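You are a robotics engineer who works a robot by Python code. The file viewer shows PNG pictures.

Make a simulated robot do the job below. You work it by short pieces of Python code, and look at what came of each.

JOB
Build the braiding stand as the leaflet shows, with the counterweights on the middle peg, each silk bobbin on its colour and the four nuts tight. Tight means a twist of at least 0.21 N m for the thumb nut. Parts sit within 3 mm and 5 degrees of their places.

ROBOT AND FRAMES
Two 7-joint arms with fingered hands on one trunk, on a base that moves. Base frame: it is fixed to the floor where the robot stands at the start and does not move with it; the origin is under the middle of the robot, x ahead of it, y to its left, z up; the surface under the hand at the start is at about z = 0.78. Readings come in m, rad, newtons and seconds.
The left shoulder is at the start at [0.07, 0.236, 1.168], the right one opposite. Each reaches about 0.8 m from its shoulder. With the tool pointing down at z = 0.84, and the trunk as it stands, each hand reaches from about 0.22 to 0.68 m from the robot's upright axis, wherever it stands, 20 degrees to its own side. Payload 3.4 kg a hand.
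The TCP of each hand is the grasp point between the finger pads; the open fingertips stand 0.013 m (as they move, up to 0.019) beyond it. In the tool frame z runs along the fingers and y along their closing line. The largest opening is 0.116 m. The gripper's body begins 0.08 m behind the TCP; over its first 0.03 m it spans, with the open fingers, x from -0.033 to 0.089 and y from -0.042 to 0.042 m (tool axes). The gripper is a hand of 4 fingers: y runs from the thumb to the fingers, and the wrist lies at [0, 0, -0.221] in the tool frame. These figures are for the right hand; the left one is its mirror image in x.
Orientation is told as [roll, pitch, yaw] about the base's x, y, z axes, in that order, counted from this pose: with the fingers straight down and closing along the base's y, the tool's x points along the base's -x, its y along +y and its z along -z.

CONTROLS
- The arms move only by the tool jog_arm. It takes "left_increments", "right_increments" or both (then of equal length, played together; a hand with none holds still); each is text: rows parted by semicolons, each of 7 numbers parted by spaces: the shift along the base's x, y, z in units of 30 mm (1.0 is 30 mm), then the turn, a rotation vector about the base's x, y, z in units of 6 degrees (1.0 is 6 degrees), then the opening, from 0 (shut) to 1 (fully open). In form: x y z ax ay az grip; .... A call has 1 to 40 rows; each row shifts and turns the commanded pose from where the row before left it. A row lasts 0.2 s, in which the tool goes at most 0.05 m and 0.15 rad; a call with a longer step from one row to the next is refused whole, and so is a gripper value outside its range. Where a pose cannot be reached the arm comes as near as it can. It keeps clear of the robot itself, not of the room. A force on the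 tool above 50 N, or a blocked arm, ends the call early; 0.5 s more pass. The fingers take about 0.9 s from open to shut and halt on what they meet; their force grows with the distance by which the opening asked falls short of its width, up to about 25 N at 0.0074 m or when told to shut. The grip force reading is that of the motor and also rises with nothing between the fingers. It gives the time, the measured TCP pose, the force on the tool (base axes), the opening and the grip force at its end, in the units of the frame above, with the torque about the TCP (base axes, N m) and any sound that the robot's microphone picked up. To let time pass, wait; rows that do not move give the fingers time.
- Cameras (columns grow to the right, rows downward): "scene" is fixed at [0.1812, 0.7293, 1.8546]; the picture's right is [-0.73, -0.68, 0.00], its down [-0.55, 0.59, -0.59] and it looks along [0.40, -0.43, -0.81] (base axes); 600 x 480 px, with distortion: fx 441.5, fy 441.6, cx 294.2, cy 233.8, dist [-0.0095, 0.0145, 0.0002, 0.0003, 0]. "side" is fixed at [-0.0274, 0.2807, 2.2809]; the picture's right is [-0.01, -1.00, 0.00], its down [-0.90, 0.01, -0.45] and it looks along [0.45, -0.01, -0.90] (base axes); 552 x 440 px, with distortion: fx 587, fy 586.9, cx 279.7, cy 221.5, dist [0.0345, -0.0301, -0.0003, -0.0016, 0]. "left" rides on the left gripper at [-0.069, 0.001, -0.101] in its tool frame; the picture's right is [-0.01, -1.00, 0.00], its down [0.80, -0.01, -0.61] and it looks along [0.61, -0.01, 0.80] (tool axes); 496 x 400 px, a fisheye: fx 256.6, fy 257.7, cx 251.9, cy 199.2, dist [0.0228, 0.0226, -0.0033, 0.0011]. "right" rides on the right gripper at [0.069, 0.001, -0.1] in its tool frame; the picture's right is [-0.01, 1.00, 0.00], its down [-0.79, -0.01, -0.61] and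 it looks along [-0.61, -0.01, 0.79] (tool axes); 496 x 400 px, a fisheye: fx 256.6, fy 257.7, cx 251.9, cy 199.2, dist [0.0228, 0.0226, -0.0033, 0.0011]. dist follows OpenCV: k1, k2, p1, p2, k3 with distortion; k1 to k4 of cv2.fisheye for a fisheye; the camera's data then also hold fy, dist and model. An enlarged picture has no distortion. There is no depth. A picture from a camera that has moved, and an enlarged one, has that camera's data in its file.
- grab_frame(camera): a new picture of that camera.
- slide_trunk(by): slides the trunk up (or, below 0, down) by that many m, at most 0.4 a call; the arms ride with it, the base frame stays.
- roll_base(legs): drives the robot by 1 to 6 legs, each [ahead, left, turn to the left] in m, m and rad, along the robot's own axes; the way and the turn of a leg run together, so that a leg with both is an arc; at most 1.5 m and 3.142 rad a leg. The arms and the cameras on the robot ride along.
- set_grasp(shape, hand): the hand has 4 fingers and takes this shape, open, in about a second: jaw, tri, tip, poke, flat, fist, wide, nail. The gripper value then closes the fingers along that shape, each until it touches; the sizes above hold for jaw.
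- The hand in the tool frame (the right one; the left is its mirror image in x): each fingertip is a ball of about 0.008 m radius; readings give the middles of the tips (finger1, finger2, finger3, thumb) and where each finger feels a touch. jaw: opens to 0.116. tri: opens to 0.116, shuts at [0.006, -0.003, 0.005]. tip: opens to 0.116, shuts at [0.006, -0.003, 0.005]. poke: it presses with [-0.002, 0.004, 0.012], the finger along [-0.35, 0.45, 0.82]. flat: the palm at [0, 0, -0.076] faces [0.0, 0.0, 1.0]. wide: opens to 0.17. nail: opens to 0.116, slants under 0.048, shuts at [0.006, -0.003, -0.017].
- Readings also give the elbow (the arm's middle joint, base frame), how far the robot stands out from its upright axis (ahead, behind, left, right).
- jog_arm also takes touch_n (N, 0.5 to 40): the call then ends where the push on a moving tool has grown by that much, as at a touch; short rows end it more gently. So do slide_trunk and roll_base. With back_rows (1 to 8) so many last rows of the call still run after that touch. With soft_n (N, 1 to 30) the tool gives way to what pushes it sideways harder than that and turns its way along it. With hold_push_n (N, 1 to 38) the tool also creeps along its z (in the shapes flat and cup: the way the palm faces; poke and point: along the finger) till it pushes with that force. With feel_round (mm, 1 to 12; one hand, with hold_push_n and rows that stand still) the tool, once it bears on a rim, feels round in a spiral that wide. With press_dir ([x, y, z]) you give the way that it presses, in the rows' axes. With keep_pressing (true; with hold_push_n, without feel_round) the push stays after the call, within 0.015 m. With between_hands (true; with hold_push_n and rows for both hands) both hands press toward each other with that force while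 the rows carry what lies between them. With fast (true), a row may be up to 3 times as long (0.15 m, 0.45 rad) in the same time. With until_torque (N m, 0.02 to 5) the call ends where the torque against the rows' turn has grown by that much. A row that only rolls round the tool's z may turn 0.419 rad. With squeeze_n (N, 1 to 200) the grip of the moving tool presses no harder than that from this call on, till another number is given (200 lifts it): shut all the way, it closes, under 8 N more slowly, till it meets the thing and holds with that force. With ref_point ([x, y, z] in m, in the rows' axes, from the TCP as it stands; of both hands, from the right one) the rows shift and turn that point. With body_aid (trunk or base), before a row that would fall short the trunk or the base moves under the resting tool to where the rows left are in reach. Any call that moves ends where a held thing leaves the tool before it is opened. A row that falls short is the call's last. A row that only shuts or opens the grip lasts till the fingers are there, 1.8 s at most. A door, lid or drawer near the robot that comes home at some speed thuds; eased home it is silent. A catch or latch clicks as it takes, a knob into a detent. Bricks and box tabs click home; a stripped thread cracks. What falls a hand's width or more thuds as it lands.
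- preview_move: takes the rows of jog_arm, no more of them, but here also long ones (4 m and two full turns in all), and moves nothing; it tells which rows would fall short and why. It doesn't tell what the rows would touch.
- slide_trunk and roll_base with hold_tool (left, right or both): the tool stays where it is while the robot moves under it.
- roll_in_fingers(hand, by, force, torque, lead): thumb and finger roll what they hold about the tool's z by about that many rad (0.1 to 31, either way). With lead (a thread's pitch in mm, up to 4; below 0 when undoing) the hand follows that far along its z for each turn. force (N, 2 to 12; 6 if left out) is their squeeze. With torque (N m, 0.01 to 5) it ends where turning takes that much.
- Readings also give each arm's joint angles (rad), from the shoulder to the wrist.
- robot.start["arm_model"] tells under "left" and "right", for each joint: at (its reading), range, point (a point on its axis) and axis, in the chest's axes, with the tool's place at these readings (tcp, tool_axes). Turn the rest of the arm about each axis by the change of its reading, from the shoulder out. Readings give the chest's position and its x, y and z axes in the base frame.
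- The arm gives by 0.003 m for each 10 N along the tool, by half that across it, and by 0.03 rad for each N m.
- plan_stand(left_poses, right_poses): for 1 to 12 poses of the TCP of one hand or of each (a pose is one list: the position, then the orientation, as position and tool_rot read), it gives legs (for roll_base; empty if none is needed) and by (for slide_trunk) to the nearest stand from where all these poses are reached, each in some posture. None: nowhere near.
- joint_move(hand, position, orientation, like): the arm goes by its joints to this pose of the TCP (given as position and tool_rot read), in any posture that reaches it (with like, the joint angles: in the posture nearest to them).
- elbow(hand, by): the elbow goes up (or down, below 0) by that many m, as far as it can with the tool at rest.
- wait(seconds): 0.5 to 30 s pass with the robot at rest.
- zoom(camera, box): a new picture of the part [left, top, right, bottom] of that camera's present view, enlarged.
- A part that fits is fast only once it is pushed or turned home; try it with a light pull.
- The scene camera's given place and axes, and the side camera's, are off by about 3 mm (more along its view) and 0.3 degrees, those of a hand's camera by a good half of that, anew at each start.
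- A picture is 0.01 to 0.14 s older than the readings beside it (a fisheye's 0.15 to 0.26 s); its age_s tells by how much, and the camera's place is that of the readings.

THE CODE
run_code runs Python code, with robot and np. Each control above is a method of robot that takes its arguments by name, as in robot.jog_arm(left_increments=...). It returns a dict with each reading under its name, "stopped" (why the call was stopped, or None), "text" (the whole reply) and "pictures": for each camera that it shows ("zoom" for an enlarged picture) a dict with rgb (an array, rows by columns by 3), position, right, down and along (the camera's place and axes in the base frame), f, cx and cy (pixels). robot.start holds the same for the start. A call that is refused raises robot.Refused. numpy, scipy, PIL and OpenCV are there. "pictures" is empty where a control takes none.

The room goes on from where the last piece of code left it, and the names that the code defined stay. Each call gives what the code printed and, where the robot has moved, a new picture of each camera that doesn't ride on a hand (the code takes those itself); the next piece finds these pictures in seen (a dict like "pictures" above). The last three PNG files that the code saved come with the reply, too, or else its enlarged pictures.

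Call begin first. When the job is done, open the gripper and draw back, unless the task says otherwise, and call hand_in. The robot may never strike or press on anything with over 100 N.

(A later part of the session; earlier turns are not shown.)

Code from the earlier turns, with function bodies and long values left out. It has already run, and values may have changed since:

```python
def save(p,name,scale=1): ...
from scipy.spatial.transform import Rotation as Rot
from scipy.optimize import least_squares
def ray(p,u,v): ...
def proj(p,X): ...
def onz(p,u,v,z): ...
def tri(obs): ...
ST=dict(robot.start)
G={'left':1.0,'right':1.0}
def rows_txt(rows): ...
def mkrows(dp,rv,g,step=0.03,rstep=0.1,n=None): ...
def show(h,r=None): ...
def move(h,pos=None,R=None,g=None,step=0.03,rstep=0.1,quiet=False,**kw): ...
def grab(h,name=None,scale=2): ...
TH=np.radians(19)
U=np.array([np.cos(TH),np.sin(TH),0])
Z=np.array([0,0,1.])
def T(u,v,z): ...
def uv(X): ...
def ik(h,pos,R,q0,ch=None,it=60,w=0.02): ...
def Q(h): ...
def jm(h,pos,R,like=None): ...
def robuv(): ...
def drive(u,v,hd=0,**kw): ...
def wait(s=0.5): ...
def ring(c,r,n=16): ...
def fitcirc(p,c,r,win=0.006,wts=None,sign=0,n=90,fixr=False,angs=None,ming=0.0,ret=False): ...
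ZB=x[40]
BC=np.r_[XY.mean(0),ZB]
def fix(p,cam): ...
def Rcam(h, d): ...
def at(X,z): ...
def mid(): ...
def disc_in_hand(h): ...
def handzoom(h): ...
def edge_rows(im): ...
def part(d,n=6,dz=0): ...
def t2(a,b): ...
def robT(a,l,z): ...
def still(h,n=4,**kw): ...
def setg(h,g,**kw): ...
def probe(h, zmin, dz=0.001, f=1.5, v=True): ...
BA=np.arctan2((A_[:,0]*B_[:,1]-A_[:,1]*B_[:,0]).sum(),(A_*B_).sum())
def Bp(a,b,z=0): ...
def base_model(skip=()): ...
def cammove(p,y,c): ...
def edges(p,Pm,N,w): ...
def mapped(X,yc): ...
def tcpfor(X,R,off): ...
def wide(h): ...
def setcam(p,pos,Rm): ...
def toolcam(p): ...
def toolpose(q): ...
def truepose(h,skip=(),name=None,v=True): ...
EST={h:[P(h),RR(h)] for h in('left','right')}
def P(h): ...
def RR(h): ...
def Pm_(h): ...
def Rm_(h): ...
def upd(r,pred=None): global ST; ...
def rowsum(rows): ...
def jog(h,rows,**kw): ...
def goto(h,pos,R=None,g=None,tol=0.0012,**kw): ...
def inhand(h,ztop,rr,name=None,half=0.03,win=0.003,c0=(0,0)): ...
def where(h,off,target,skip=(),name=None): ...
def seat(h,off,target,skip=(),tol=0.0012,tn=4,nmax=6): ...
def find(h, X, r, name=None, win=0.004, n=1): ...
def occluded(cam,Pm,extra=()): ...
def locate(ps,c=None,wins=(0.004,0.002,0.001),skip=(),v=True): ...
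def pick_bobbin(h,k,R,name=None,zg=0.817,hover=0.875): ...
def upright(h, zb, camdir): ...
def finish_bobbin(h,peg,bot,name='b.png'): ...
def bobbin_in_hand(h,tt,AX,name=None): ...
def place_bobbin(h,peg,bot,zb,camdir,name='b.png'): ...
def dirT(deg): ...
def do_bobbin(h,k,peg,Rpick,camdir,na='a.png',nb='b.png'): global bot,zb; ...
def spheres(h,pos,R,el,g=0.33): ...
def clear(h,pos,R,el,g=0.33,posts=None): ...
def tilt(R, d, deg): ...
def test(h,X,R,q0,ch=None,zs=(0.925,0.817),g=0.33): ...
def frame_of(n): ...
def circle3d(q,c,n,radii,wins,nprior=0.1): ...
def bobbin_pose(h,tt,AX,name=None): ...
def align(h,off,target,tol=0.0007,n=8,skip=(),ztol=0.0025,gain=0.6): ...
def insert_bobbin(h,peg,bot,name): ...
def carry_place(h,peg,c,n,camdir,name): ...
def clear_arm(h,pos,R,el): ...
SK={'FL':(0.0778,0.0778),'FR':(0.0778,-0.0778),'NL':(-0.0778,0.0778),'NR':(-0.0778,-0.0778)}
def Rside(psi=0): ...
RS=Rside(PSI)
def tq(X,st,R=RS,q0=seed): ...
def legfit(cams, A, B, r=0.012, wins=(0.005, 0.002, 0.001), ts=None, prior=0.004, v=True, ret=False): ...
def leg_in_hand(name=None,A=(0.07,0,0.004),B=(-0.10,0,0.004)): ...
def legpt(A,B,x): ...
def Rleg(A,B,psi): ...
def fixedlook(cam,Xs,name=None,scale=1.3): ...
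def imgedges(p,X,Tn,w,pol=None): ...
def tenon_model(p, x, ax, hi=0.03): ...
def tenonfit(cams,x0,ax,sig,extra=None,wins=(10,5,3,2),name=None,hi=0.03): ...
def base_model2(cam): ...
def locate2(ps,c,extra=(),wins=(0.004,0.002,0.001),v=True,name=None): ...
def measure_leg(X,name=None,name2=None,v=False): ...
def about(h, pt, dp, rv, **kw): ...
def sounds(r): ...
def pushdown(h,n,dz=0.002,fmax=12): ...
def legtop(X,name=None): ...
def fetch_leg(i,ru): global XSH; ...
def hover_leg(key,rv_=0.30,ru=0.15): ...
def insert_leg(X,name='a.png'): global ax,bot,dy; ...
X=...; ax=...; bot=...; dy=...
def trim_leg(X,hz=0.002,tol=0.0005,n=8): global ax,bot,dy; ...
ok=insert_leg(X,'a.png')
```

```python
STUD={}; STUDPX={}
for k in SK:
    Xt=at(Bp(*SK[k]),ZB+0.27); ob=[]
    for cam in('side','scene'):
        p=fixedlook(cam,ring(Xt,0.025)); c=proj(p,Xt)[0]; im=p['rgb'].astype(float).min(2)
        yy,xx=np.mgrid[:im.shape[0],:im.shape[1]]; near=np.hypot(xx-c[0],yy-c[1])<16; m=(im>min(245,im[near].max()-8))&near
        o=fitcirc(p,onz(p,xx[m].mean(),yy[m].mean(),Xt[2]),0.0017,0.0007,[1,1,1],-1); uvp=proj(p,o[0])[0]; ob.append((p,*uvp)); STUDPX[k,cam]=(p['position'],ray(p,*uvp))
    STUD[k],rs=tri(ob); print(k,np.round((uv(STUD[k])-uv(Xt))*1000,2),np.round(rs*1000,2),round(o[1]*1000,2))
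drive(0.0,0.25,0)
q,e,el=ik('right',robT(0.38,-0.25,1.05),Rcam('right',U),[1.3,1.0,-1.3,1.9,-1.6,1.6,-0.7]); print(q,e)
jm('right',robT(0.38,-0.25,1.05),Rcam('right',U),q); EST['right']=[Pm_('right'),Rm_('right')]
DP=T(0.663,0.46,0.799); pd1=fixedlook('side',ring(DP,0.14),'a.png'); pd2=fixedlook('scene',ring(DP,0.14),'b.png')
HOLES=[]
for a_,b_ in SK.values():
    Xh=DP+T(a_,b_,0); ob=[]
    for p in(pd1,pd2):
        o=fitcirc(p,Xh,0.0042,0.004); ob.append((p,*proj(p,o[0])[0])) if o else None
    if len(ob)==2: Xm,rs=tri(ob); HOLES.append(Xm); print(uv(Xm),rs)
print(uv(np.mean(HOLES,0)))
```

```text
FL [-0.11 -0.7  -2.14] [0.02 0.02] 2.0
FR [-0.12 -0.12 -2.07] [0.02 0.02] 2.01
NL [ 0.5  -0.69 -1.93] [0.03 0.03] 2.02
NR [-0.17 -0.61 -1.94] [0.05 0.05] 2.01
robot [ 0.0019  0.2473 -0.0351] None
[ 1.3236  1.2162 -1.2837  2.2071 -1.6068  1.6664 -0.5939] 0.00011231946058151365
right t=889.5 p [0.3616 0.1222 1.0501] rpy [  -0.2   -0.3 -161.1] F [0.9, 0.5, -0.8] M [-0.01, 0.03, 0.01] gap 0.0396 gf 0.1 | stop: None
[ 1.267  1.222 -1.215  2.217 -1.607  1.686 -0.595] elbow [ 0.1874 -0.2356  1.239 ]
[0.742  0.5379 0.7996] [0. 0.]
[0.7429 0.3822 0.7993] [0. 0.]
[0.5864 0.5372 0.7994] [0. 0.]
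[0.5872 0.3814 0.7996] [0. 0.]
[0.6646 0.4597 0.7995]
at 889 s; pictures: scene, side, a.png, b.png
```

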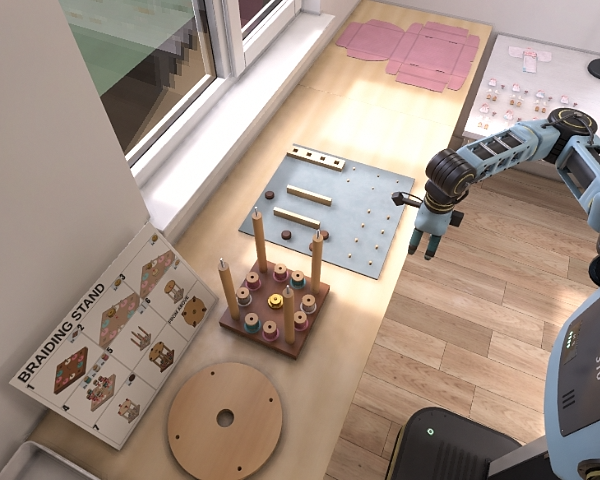

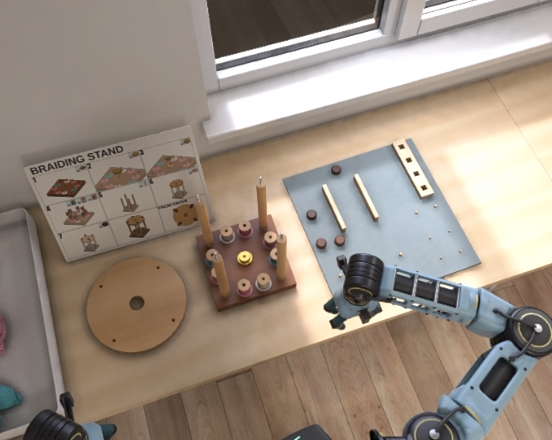

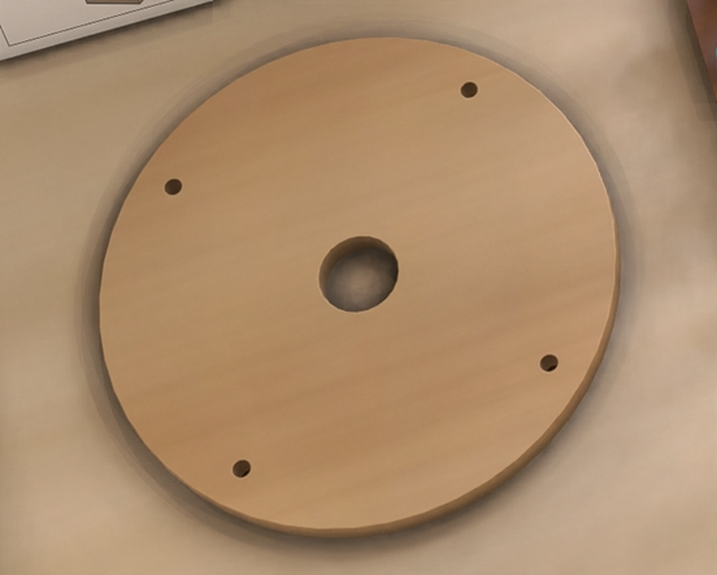

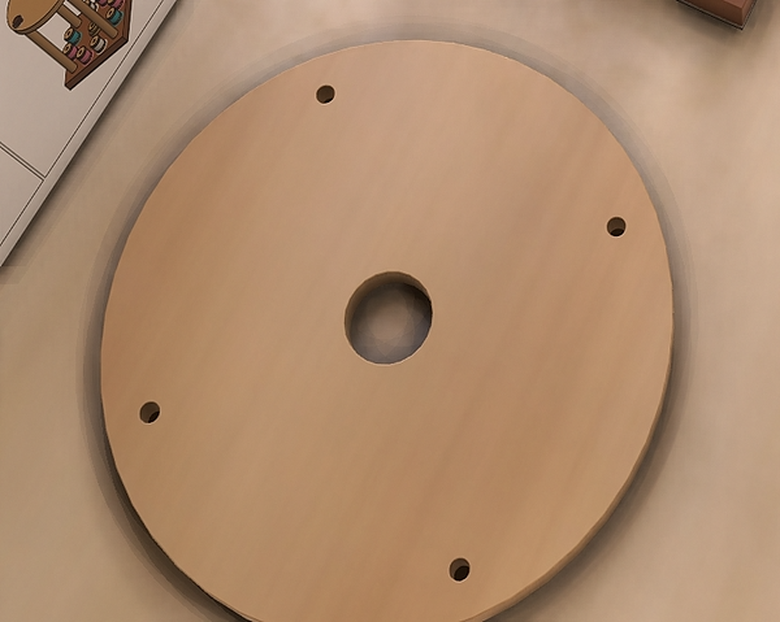

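```python
DP=np.mean(HOLES,0); POSTS=[(at(STUD[k],0.81),STUD[k]) for k in SK]
PHI=42; nR=T(-np.sin(np.radians(PHI)),-np.cos(np.radians(PHI)),0)
r=upd(robot.slide_trunk(by=-0.08)); print(ST['chest position'])
drive(0.0,0.54,-18)
move('right',robT(0.38,-0.2,0.97),Rcam('right',nR),g=0.3,rstep=0.14)
move('left',robT(0.36,0.28,1.0),Rcam('left',-nR),g=0.3,rstep=0.14)
drive(0.14,0.54,-18)
for h,s in(('right',1),('left',-1)):
    for z in(0.95,0.797):
        pos=at(DP+s*nR*0.165,z); q,e,el=ik(h,pos,Rcam(h,s*nR),Q(h)); print(h,z,np.round(q,2),'%.4f'%e,uv(el),'clear %.3f (%d)'%clear(h,pos,Rcam(h,s*nR),el,0.3))
print(uv(P('right')),uv(P('left')))
```

```text
[-0.0776, 0.2348, 1.1831]
robot [ -0.0009   0.5382 -18.7135] None
right t=897.8 p [0.2067 0.3113 0.9703] rpy [-0.1  0.2 66.7] F [-0.4, -0.6, 0.3] M [0.01, 0.0, 0.01] gap 0.0344 gf 0.0 | stop: None
left t=900.3 p [0.183  0.7918 0.9989] rpy [ 0.1  0.  67.3] F [0.5, -0.7, -0.2] M [0.0, 0.01, -0.04] gap 0.0341 gf 0.1 | stop: None
robot [  0.1366   0.5381 -18.3697] None
right 0.95 [ 1.33  0.46 -1.33  1.69 -1.77  1.72  1.6 ] 0.0001 [0.3384 0.1253 1.1313] clear 0.046 (23)
right 0.797 [ 1.09  0.42 -1.48  1.52 -2.    1.44  1.52] 0.0000 [0.325  0.1422 1.0684] clear 0.046 (23)
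left 0.95 [ 1.37  0.56 -1.25  1.09 -1.82  1.68  0.08] 0.0000 [0.5474 0.7835 1.1458] clear 0.283 (46)
left 0.797 [ 1.16  0.44 -1.33  0.86 -1.89  1.37 -0.01] 0.0000 [0.5349 0.7566 1.0883] clear 0.282 (46)
[0.4388 0.2318 0.9695] [0.5694 0.6947 0.9992]
at 902 s; pictures: scene, side
```

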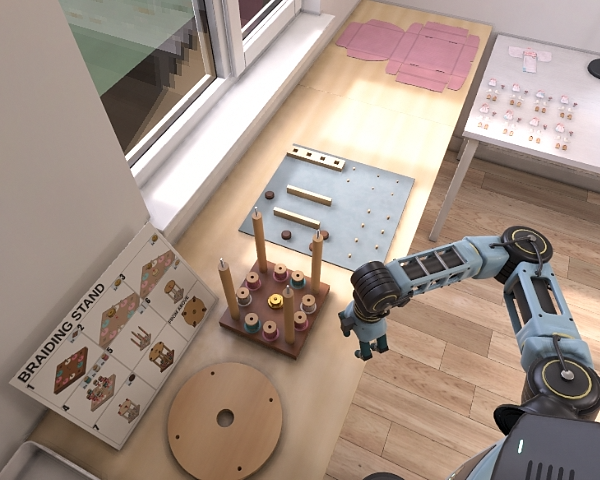

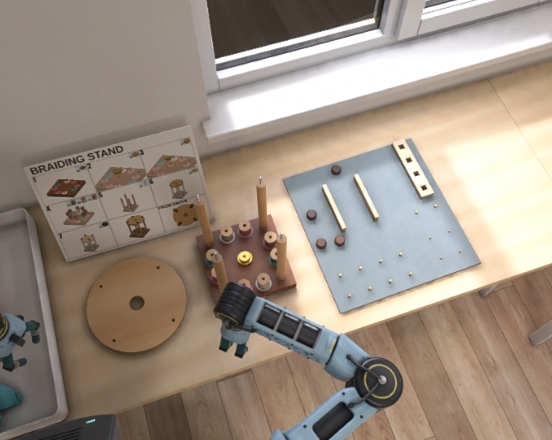

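```python
def both(dp,rv=(0,0,0),n=None,step=0.01,rstep=0.03,tail=0,quiet=False,**kw):
    rl=mkrows(dp,rv,G['left'],step,rstep,n)+[[0]*6+[G['left']]]*tail; rr=mkrows(dp,rv,G['right'],step,rstep,n)+[[0]*6+[G['right']]]*tail
    r=upd(robot.jog_arm(left_increments=rows_txt(rl),right_increments=rows_txt(rr),**kw))
    for h in('left','right'): EST[h]=[Pm_(h),Rm_(h)]
    if not quiet: print('dist %.4f'%np.linalg.norm(P('left')-P('right')),'mid',uv((P('left')+P('right'))/2),'z l/r %.4f %.4f'%(P('left')[2],P('right')[2]),r.get('left_mean force'),r.get('right_mean force'),r['stopped'],sounds(r))
    return r
ok=True
for h,s in(('left',-1),('right',1)):
    R=Rcam(h,s*nR)
    move(h,at(DP+s*nR*0.164,0.93),R,step=0.02,quiet=True); goto(h,at(DP+s*nR*0.164,0.83),R,step=0.02)
    r=goto(h,at(DP+s*nR*0.163,0.7968),R,step=0.004,touch_n=4); ok&=not r['stopped']
    r=goto(h,at(DP+s*nR*0.157,0.7965),R,step=0.003); print(still(h),ST.get(h+'_touch'))
if ok:
    both([0,0,0],n=10,between_hands=True,hold_push_n=18,ref_point=mid())
    print(ST.get('left_touch'),ST.get('right_touch'))
    both([0,0,0.008],n=4,tail=3,between_hands=True,hold_push_n=20,ref_point=mid())
    a1,b1=handzoom('left'),handzoom('right'); wait(3); a2,b2=handzoom('left'),handzoom('right')
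    save(np.vstack([np.hstack([a1,a2]),np.hstack([b1,b2])]),'a.png'); print(ST['left_mean force'],ST['right_mean force'],ST.get('left_touch'),ST.get('right_touch'))
```

```text
left t=907.5 p [0.544  0.8015 0.831 ] rpy [ 0.2  0.  67.1] F [-0.6, 0.2, 0.3] M [0.04, -0.03, 0.02] gap 0.0341 gf 0.1 | stop: None
left t=909.9 p [0.5426 0.7997 0.796 ] rpy [-0.1  0.2 66.7] F [-0.3, 1.0, 0.7] M [0.02, 0.02, -0.01] gap 0.0341 gf 0.0 | stop: None
left t=910.6 p [0.5397 0.7947 0.7961] rpy [-0.1  0.1 66.7] F [-0.3, 0.1, -0.4] M [-0.02, -0.02, -0.06] gap 0.0341 gf 0.0 | stop: None
[ 0.39  0.13 -0.14] None
right t=915.5 p [0.4166 0.5008 0.8296] rpy [ 0.2 -0.1 67.4] F [-0.2, 0.0, -0.5] M [0.04, 0.01, -0.02] gap 0.0344 gf 0.1 | stop: None
right t=917.8 p [0.4138 0.5016 0.7963] rpy [ 0.1  0.1 66.9] F [-0.8, 0.7, -0.5] M [0.0, 0.02, 0.03] gap 0.0344 gf 0.0 | stop: None
right t=918.6 p [0.418  0.5073 0.7958] rpy [ 0.1  0.1 67. ] F [-0.2, -0.4, -1.4] M [-0.01, -0.02, -0.03] gap 0.0344 gf 0.1 | stop: None
[ 0.2  -0.13  0.01] None
dist 0.3043 mid [0.664  0.4604 0.7952] z l/r 0.7956 0.7948 [6.7, 13.14, -0.7] [-6.85, -15.2, 2.27] None []
[None, [0.0237, 0.0257, 0.0036], [0.0237, -0.0256, 0.0046], None] [None, [-0.0234, 0.0243, 0.0051], [-0.0238, -0.0259, 0.0033], None]
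dist 0.3012 mid [0.6649 0.4604 0.8014] z l/r 0.8019 0.8008 [8.3, 18.07, -3.04] [-8.33, -18.04, -3.25] None []
[8.85, 19.01, -2.92] [-8.86, -18.94, -3.1] [None, [0.0248, 0.0255, 0.0026], [0.0239, -0.0246, 0.0052], None] [None, [-0.0238, 0.0249, 0.0033], [-0.0239, -0.0262, 0.0026], None]
at 927 s; pictures: scene, side, a.png
```

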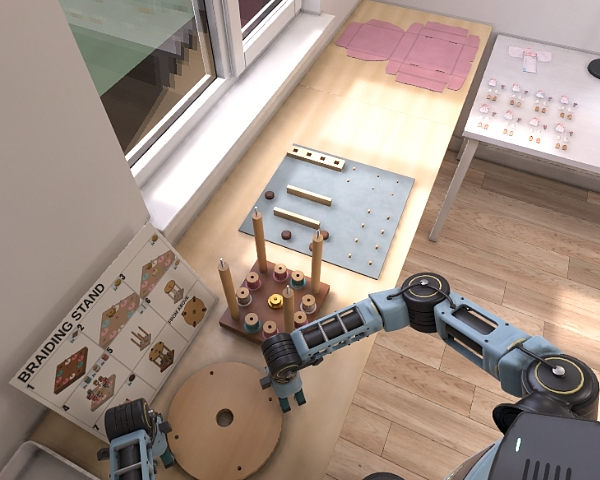

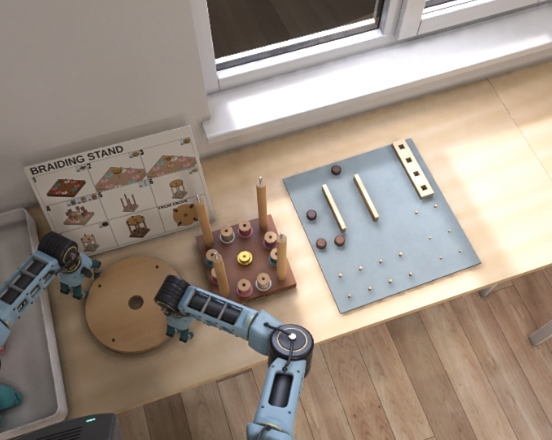

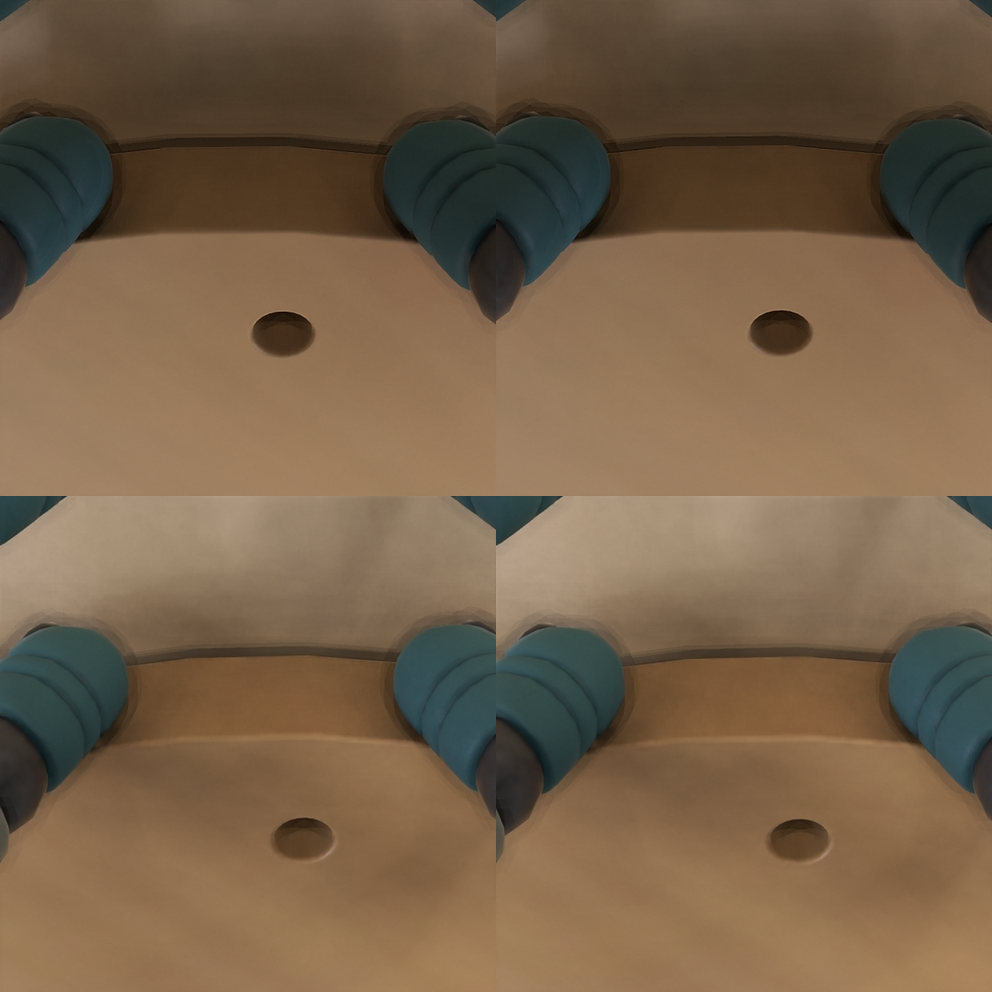

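```python
both([0,0,0.085],n=14,tail=2,between_hands=True,hold_push_n=20,ref_point=mid())
print(ST['trunk travel left (down, up)'])
r=upd(robot.slide_trunk(by=0.23)); show('left'); show('right'); print(ST.get('left_touch'),ST.get('right_touch'))
a3,b3=handzoom('left'),handzoom('right'); save(np.vstack([np.hstack([a2,a3]),np.hstack([b2,b3])]),'a.png')
```

```text
dist 0.3041 mid [0.6652 0.4606 0.8872] z l/r 0.8876 0.8868 [8.16, 17.71, -2.39] [-8.03, -17.57, -3.0] None []
[-0.693, 0.247]
left t=933.9 p [0.5381 0.7927 1.1172] rpy [-0.1 -0.5 67.3] F [8.0, 18.8, -2.7] M [0.08, -0.1, 0.05] gap 0.0337 gf 0.0 | stop: None
right t=933.9 p [0.4223 0.5134 1.1152] rpy [ 0.1  0.7 66.8] F [-8.2, -20.1, -2.9] M [-0.12, 0.1, 0.02] gap 0.0345 gf 0.1 | stop: None
[None, [0.0243, 0.0256, 0.003], [0.0246, -0.0241, 0.0052], None] [None, [-0.0234, 0.0261, 0.0025], [-0.0236, -0.0262, 0.0019], None]
at 934 s; pictures: scene, side, a.png
```

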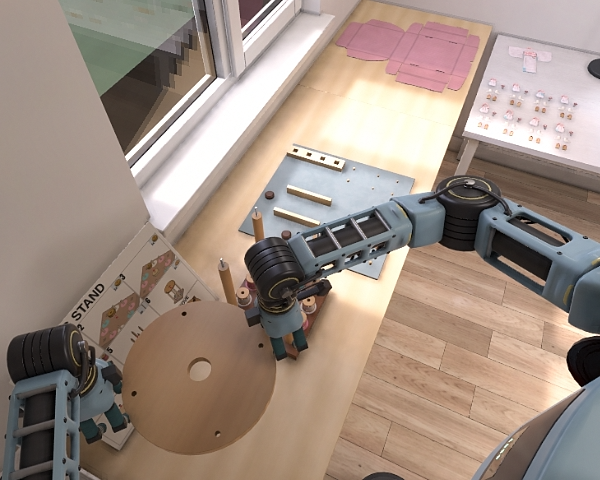

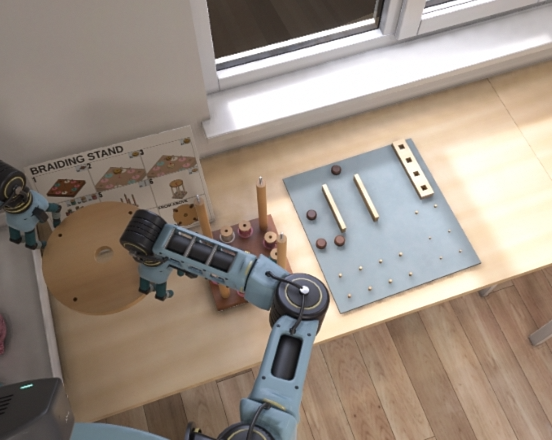

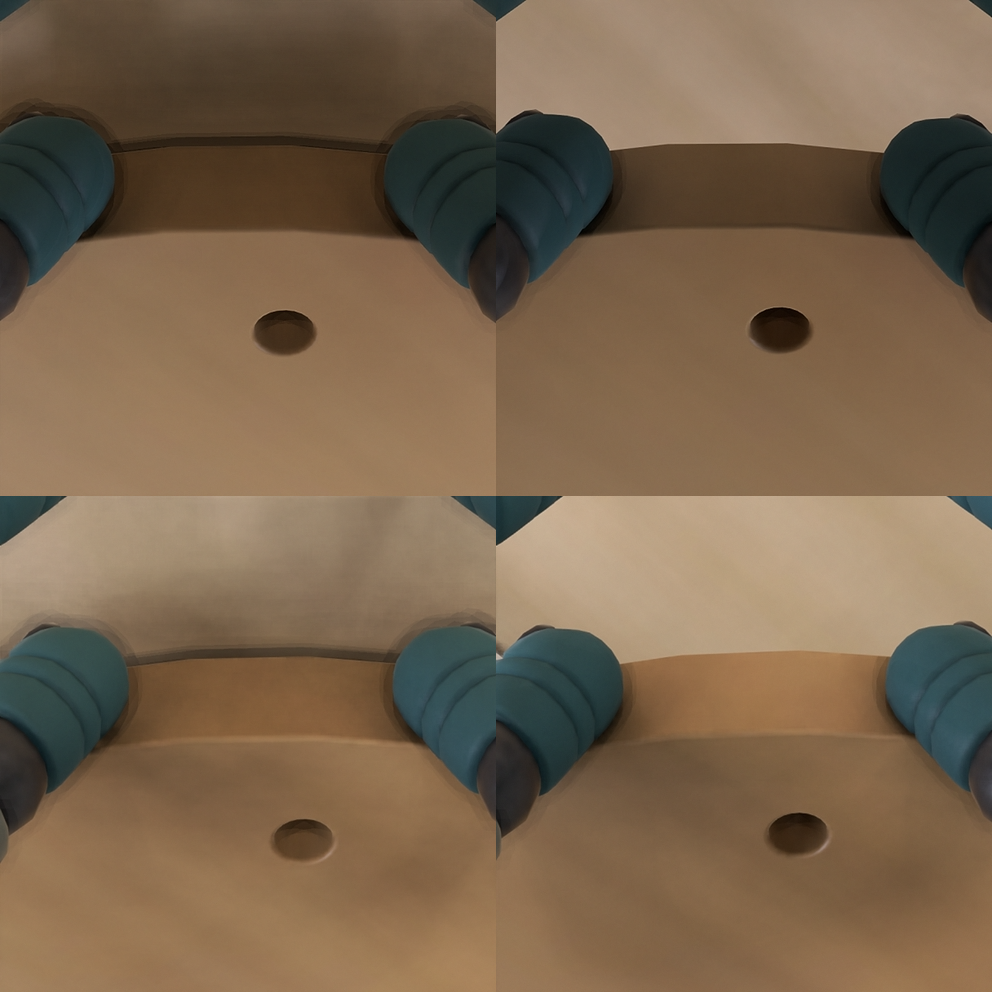

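```python
SC=np.mean([STUD[k] for k in SK],0); print(uv(SC))
m=uv((Pm_('left')+Pm_('right'))/2); r1=robuv(); t=uv(SC)
drive(r1[0]+t[0]-m[0],r1[1]+t[1]-m[1],r1[2]); wait(1)
for h in('left','right'): EST[h]=[Pm_(h),Rm_(h)]; show(h)
m=(P('left')+P('right'))/2; print(uv(m))
pd1=fixedlook('side',ring(at(m,m[2]+0.003),0.14),'a.png',1.5); pd2=fixedlook('scene',ring(at(m,m[2]+0.003),0.14),'b.png',1.5)
grab('right','c.png',1.5)
```

```text
[0.6819 0.1534 1.0775]
robot [  0.1547   0.2356 -18.1406] None
left t=937.8 p [0.6537 0.5111 1.1172] rpy [-0.1 -0.7 67.6] F [7.1, 17.8, -3.5] M [0.14, -0.02, 0.06] gap 0.0338 gf 0.0 | stop: None
right t=937.8 p [0.5384 0.2318 1.1161] rpy [-0.1  0.7 67. ] F [-7.6, -17.1, -3.5] M [-0.09, 0.07, -0.02] gap 0.0344 gf 0.0 | stop: None
[0.6845 0.1572 1.1166]
at 938 s; pictures: scene, side, a.png, b.png, c.png
```

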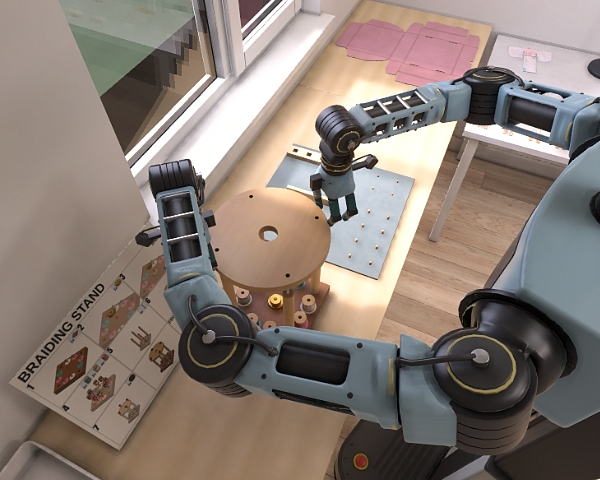

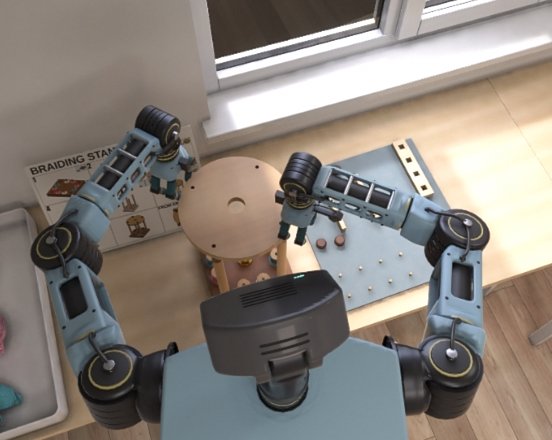

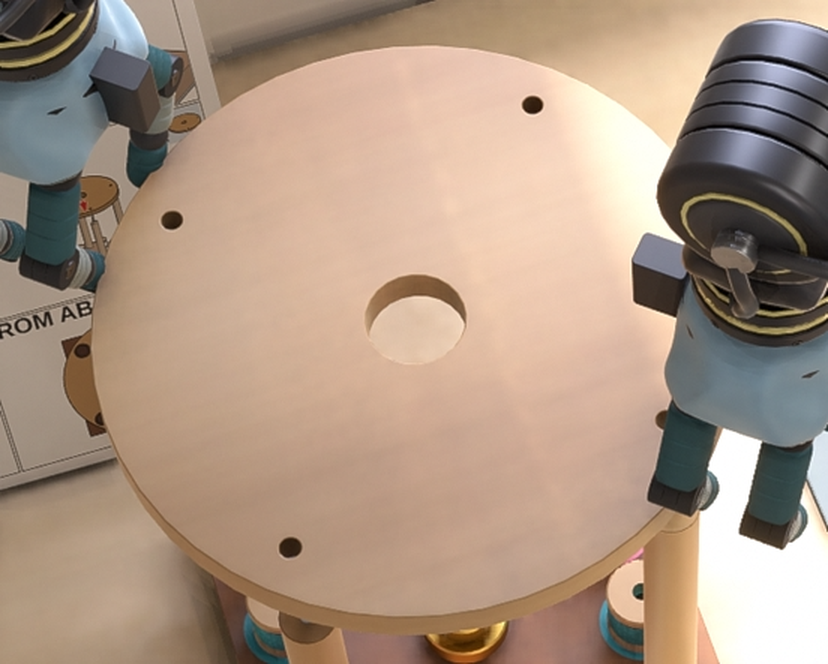

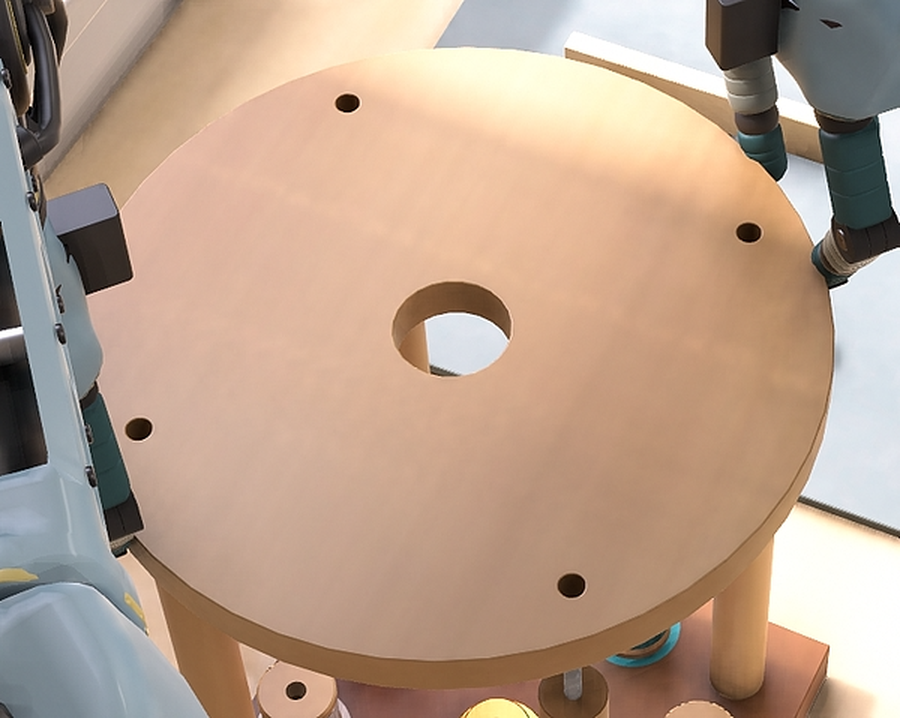

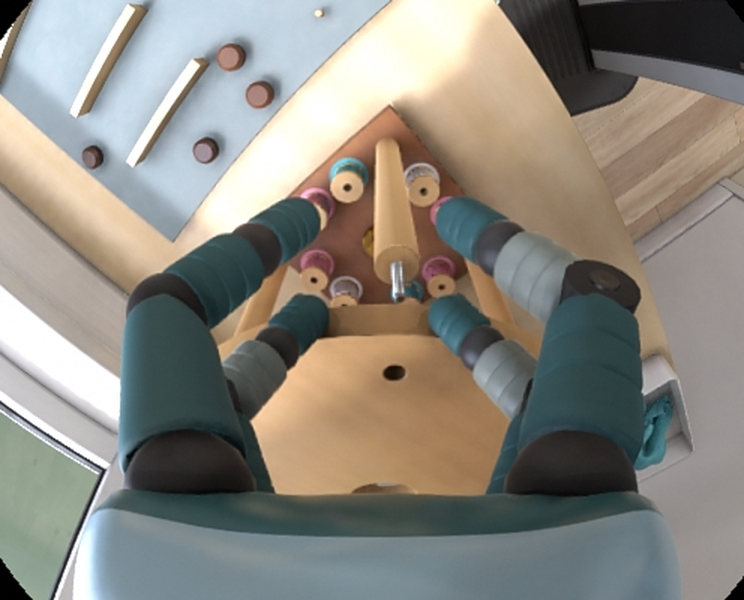

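```python
KS=list(SK); HN=np.array([[SK[k][0],SK[k][1],0] for k in KS])
def disc_pose(c0,yaw0,names=(None,None),win=0.004):
    Rg=Rot.from_rotvec(Z*yaw0).as_matrix(); obs=[]
    cams=[fixedlook(cam,ring(c0,0.125),nm,1.3) for cam,nm in zip(('side','scene'),names)]
    x=np.r_[c0,0,0,yaw0]
    def pts_(x): return x[:3]+Rot.from_rotvec(x[3:]).apply(np.vstack([HN,[[0,0,0]]]))
    for w in(win,0.0015):
        obs=[]
        for p in cams:
            for i,Xh in enumerate(pts_(x)):
                r_=0.0042 if i<4 else 0.0199
                o=fitcirc(p,Xh,r_,min(w,0.0035) if i<4 else w,[1,1,1] if i<4 else None,1 if i<4 else 0)
                if o and o[2]>0.85 and abs(o[1]-r_)<0.0004: obs.append((p,i,proj(p,o[0])[0]))
        f=lambda x:np.concatenate([(proj(p,pts_(x)[i])[0]-q) for p,i,q in obs])
        so=least_squares(f,x,x_scale=0.001,loss='soft_l1',f_scale=0.5); x=so.x
    Rm=Rot.from_rotvec(x[3:]).as_matrix(); low=pts_(x)[:4]-Rm[:,2]*0.018
    err=np.array([uv(low[i])-uv(STUD[k]) for i,k in enumerate(KS)])
    print('  n',len(obs),'rms px %.2f'%np.sqrt(np.mean(so.fun**2)),'hole-stud mm',np.round(err*1000,1).tolist())
    return x[:3],Rm,low
Sx=np.array([STUD[k] for k in KS])
def disc_corr(low,hz):
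    tgt=Sx+Z*hz; rv=Rot.align_vectors(tgt-tgt.mean(0),low-low.mean(0))[0].as_rotvec(); return tgt.mean(0)-low.mean(0),rv
def disc_move(dp,rv,c,**kw):
    ref=[float(a) for a in (c-P('right'))]
    return both(dp,rv,step=0.004,rstep=0.008,tail=3,between_hands=True,hold_push_n=20,ref_point=ref,**kw)
dc,Rm,low=disc_pose(at(m,m[2]+0.002),TH+np.radians(0.5))
dp,rv=disc_corr(low,0.008); print(uv(dp),np.degrees(uv(rv)))
disc_move(dp,rv,low.mean(0)); wait(0.8)
dc,Rm,low=disc_pose(dc+dp,BA,('a.png','b.png')); dp,rv=disc_corr(low,0.003); print(uv(dp),np.degrees(uv(rv)))
```

```text
n 8 rms px 0.08 hole-stud mm [[-0.1, 6.3, 24.2], [5.8, 5.7, 23.3], [-0.7, 0.4, 23.8], [5.9, 0.3, 22.9]]
[-0.0027 -0.0032 -0.0156] [-0.335   0.1475 -2.187 ]
dist 0.3019 mid [0.6806 0.1546 1.102 ] z l/r 1.1027 1.1013 [8.06, 18.08, -2.74] [-8.5, -17.69, -2.94] None []
  n 8 rms px 0.08 hole-stud mm [[-0.5, 0.3, 8.0], [-0.5, -0.3, 8.3], [-1.1, 0.3, 8.3], [-0.4, 0.2, 8.6]]
[ 0.0007 -0.0001 -0.0053] [ 0.1087 -0.1062 -0.0274]
at 940 s; pictures: scene, side, a.png, b.png
```

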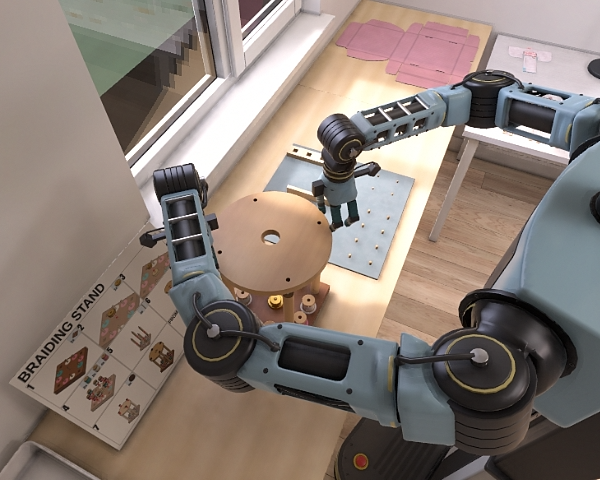

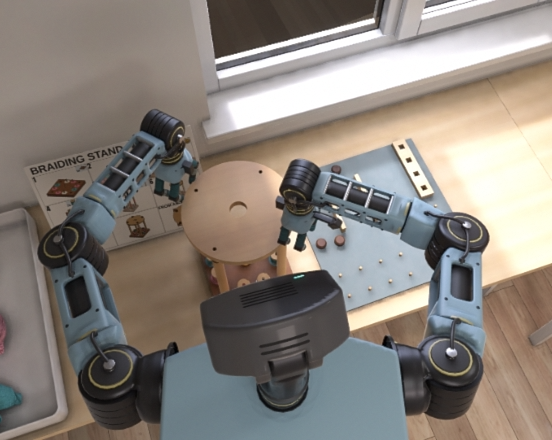

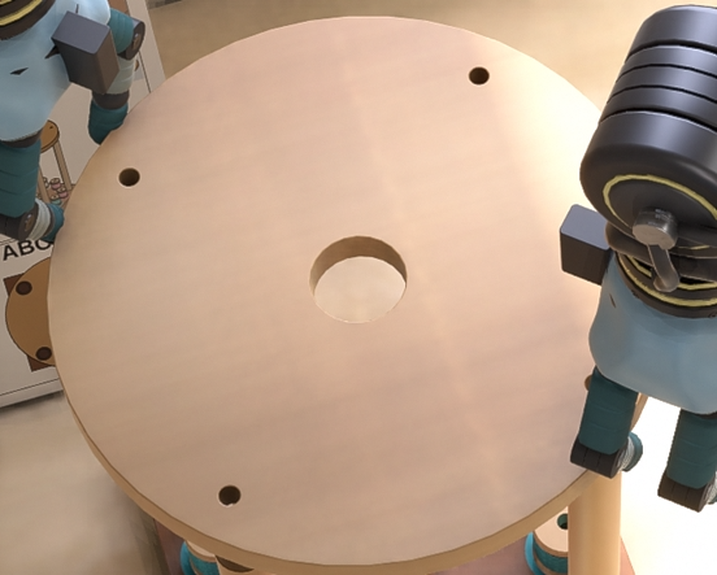

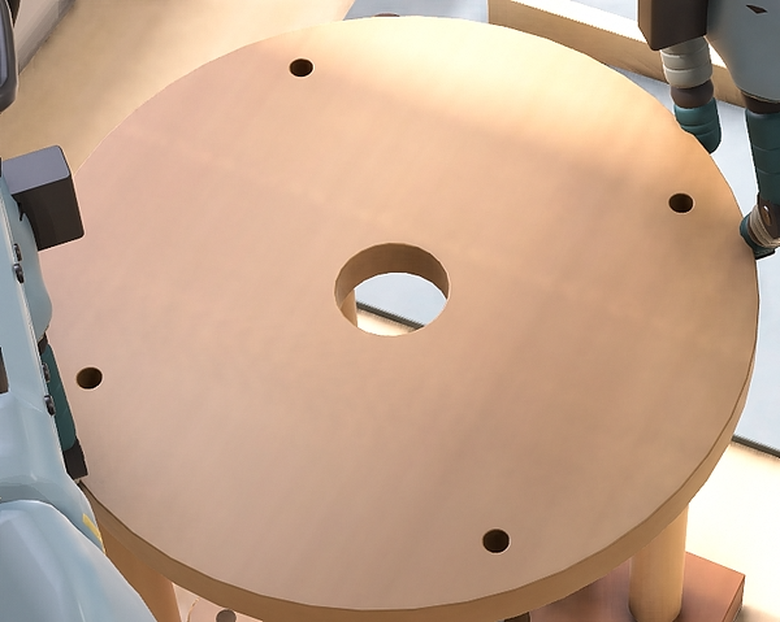

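```python
for hz in [0.0025,-0.002,-0.007,-0.013,-0.02,-0.025]:
    dp,rv=disc_corr(low,hz); dp[:2]*=0.6; rv=rv*0.6 if np.linalg.norm(rv)>0.003 else np.zeros(3)
    r=disc_move(dp,rv,low.mean(0)); wait(0.5)
    dc,Rm,low=disc_pose(dc+dp,BA,('a.png',None))
    Fz=r['left_mean force'][2]+r['right_mean force'][2]; e=low-Sx
    if Fz>-3.5 or r['stopped'] or (hz>0 and np.abs(e[:,:2]).max()>0.0016): print('halt',Fz); break
```

```text
dist 0.3009 mid [0.6815 0.1541 1.0971] z l/r 1.0965 1.0977 [8.61, 18.81, -3.14] [-8.43, -18.81, -2.84] None []
  n 8 rms px 0.07 hole-stud mm [[-0.5, 0.6, 2.6], [-0.2, -0.0, 3.1], [-1.1, 0.3, 2.3], [-0.2, 0.2, 2.8]]
dist 0.3024 mid [0.6822 0.1536 1.0925] z l/r 1.0929 1.0921 [8.21, 18.67, -3.21] [-8.5, -18.48, -2.73] None []
  n 8 rms px 0.07 hole-stud mm [[0.7, -0.2, -2.5], [0.5, -0.8, -1.9], [0.1, 0.0, -3.2], [0.5, -0.1, -2.5]]
dist 0.3015 mid [0.681  0.1535 1.0874] z l/r 1.0878 1.0870 [7.77, 17.88, -2.95] [-7.67, -17.75, -3.05] None []
  n 8 rms px 0.08 hole-stud mm [[0.0, -0.2, -6.0], [0.2, -0.8, -6.1], [-0.6, -0.3, -7.1], [0.2, -0.4, -7.1]]
dist 0.3024 mid [0.6807 0.1544 1.0803] z l/r 1.0803 1.0803 [7.75, 18.55, -3.23] [-8.05, -18.5, -3.16] None []
  n 7 rms px 0.07 hole-stud mm [[-0.1, 0.5, -13.0], [-0.4, -0.1, -13.3], [-0.7, 0.9, -12.6], [-0.4, 0.8, -12.8]]
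dist 0.3021 mid [0.6812 0.1535 1.0735] z l/r 1.0733 1.0737 [8.13, 18.98, -3.15] [-8.12, -18.81, -3.17] None []
  n 9 rms px 0.09 hole-stud mm [[0.6, 0.0, -20.5], [0.4, -0.6, -20.2], [-0.0, 0.2, -20.2], [0.4, 0.2, -19.9]]
dist 0.3017 mid [0.6825 0.1534 1.0682] z l/r 1.0684 1.0680 [7.95, 18.45, -3.27] [-8.36, -18.54, -2.79] None []
  n 3 rms px 0.11 hole-stud mm [[1.0, 1.1, -16.4], [1.1, 0.7, -24.8], [0.6, 1.4, -24.6], [1.4, 1.5, -32.9]]
at 952 s; pictures: scene, side, a.png
```

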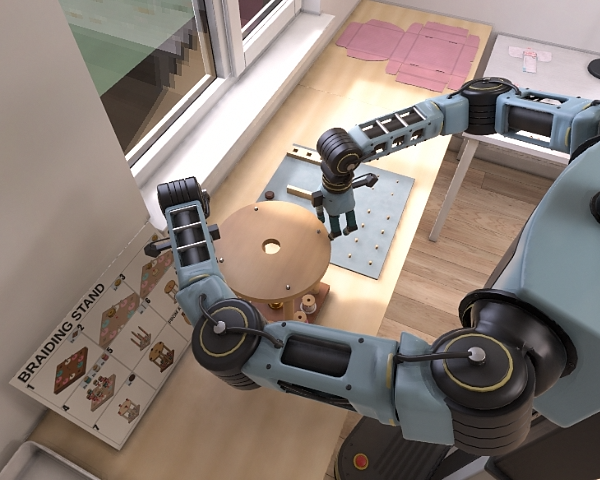

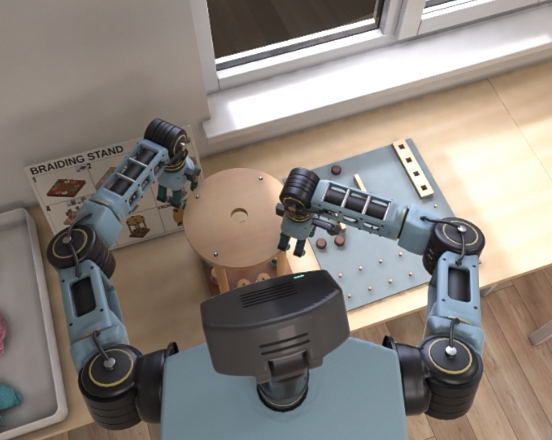

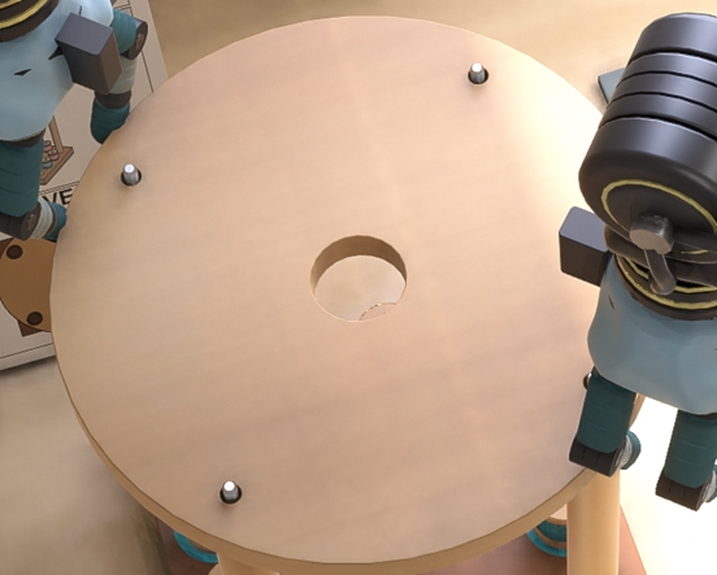

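```python
for i in range(6):
    r=both(Z*-0.0015,n=1,tail=4,between_hands=True,hold_push_n=18,ref_point=mid())
    if r['left_mean force'][2]+r['right_mean force'][2]>-1.5 or r['stopped']: break
if r['left_mean force'][2]+r['right_mean force'][2]>-1.5:
    part(0.018,12); part(0.015,3)
    both(Z*0.06,step=0.015); wait()
    fixedlook('scene',ring(at(SC,1.03),0.16),'a.png',1.5); fixedlook('side',ring(at(SC,1.06),0.15),'b.png',1.5)
```

```text
dist 0.3020 mid [0.6816 0.1533 1.0672] z l/r 1.0671 1.0673 [7.52, 16.51, -3.13] [-7.49, -16.44, -3.21] None []
dist 0.3020 mid [0.6818 0.1536 1.0656] z l/r 1.0654 1.0659 [7.49, 16.41, -2.82] [-7.14, -16.5, -3.16] None []
dist 0.3030 mid [0.6818 0.1524 1.0648] z l/r 1.0650 1.0645 [7.57, 16.27, -1.94] [-7.24, -16.64, -2.08] None []
dist 0.3031 mid [0.682  0.1524 1.0648] z l/r 1.0646 1.0649 [7.44, 16.26, 0.65] [-6.74, -16.56, -1.11] None []
left t=961.2 p [0.6621 0.5141 1.064 ] rpy [ 0.3  0.5 64.8] F [0.3, 0.7, -0.5] M [-0.01, -0.02, 0.0] gap 0.0343 gf 0.1 | stop: None
right t=961.2 p [0.5264 0.217  1.0641] rpy [ 0.2  0.3 65.1] F [-0.3, -0.2, -0.4] M [-0.01, 0.0, 0.0] gap 0.0351 gf 0.1 | stop: None
left t=962.3 p [0.6671 0.5272 1.0644] rpy [ 0.3  0.5 64.9] F [0.0, -0.1, -0.5] M [0.0, 0.05, -0.02] gap 0.0343 gf 0.2 | stop: None
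right t=962.3 p [0.5202 0.2041 1.0644] rpy [ 0.   0.3 65.1] F [-0.1, 0.4, -0.2] M [0.02, -0.01, 0.01] gap 0.0351 gf 0.2 | stop: None
dist 0.3580 mid [0.6809 0.1529 1.1255] z l/r 1.1255 1.1255 None None None []
at 964 s; pictures: scene, side, a.png, b.png
```

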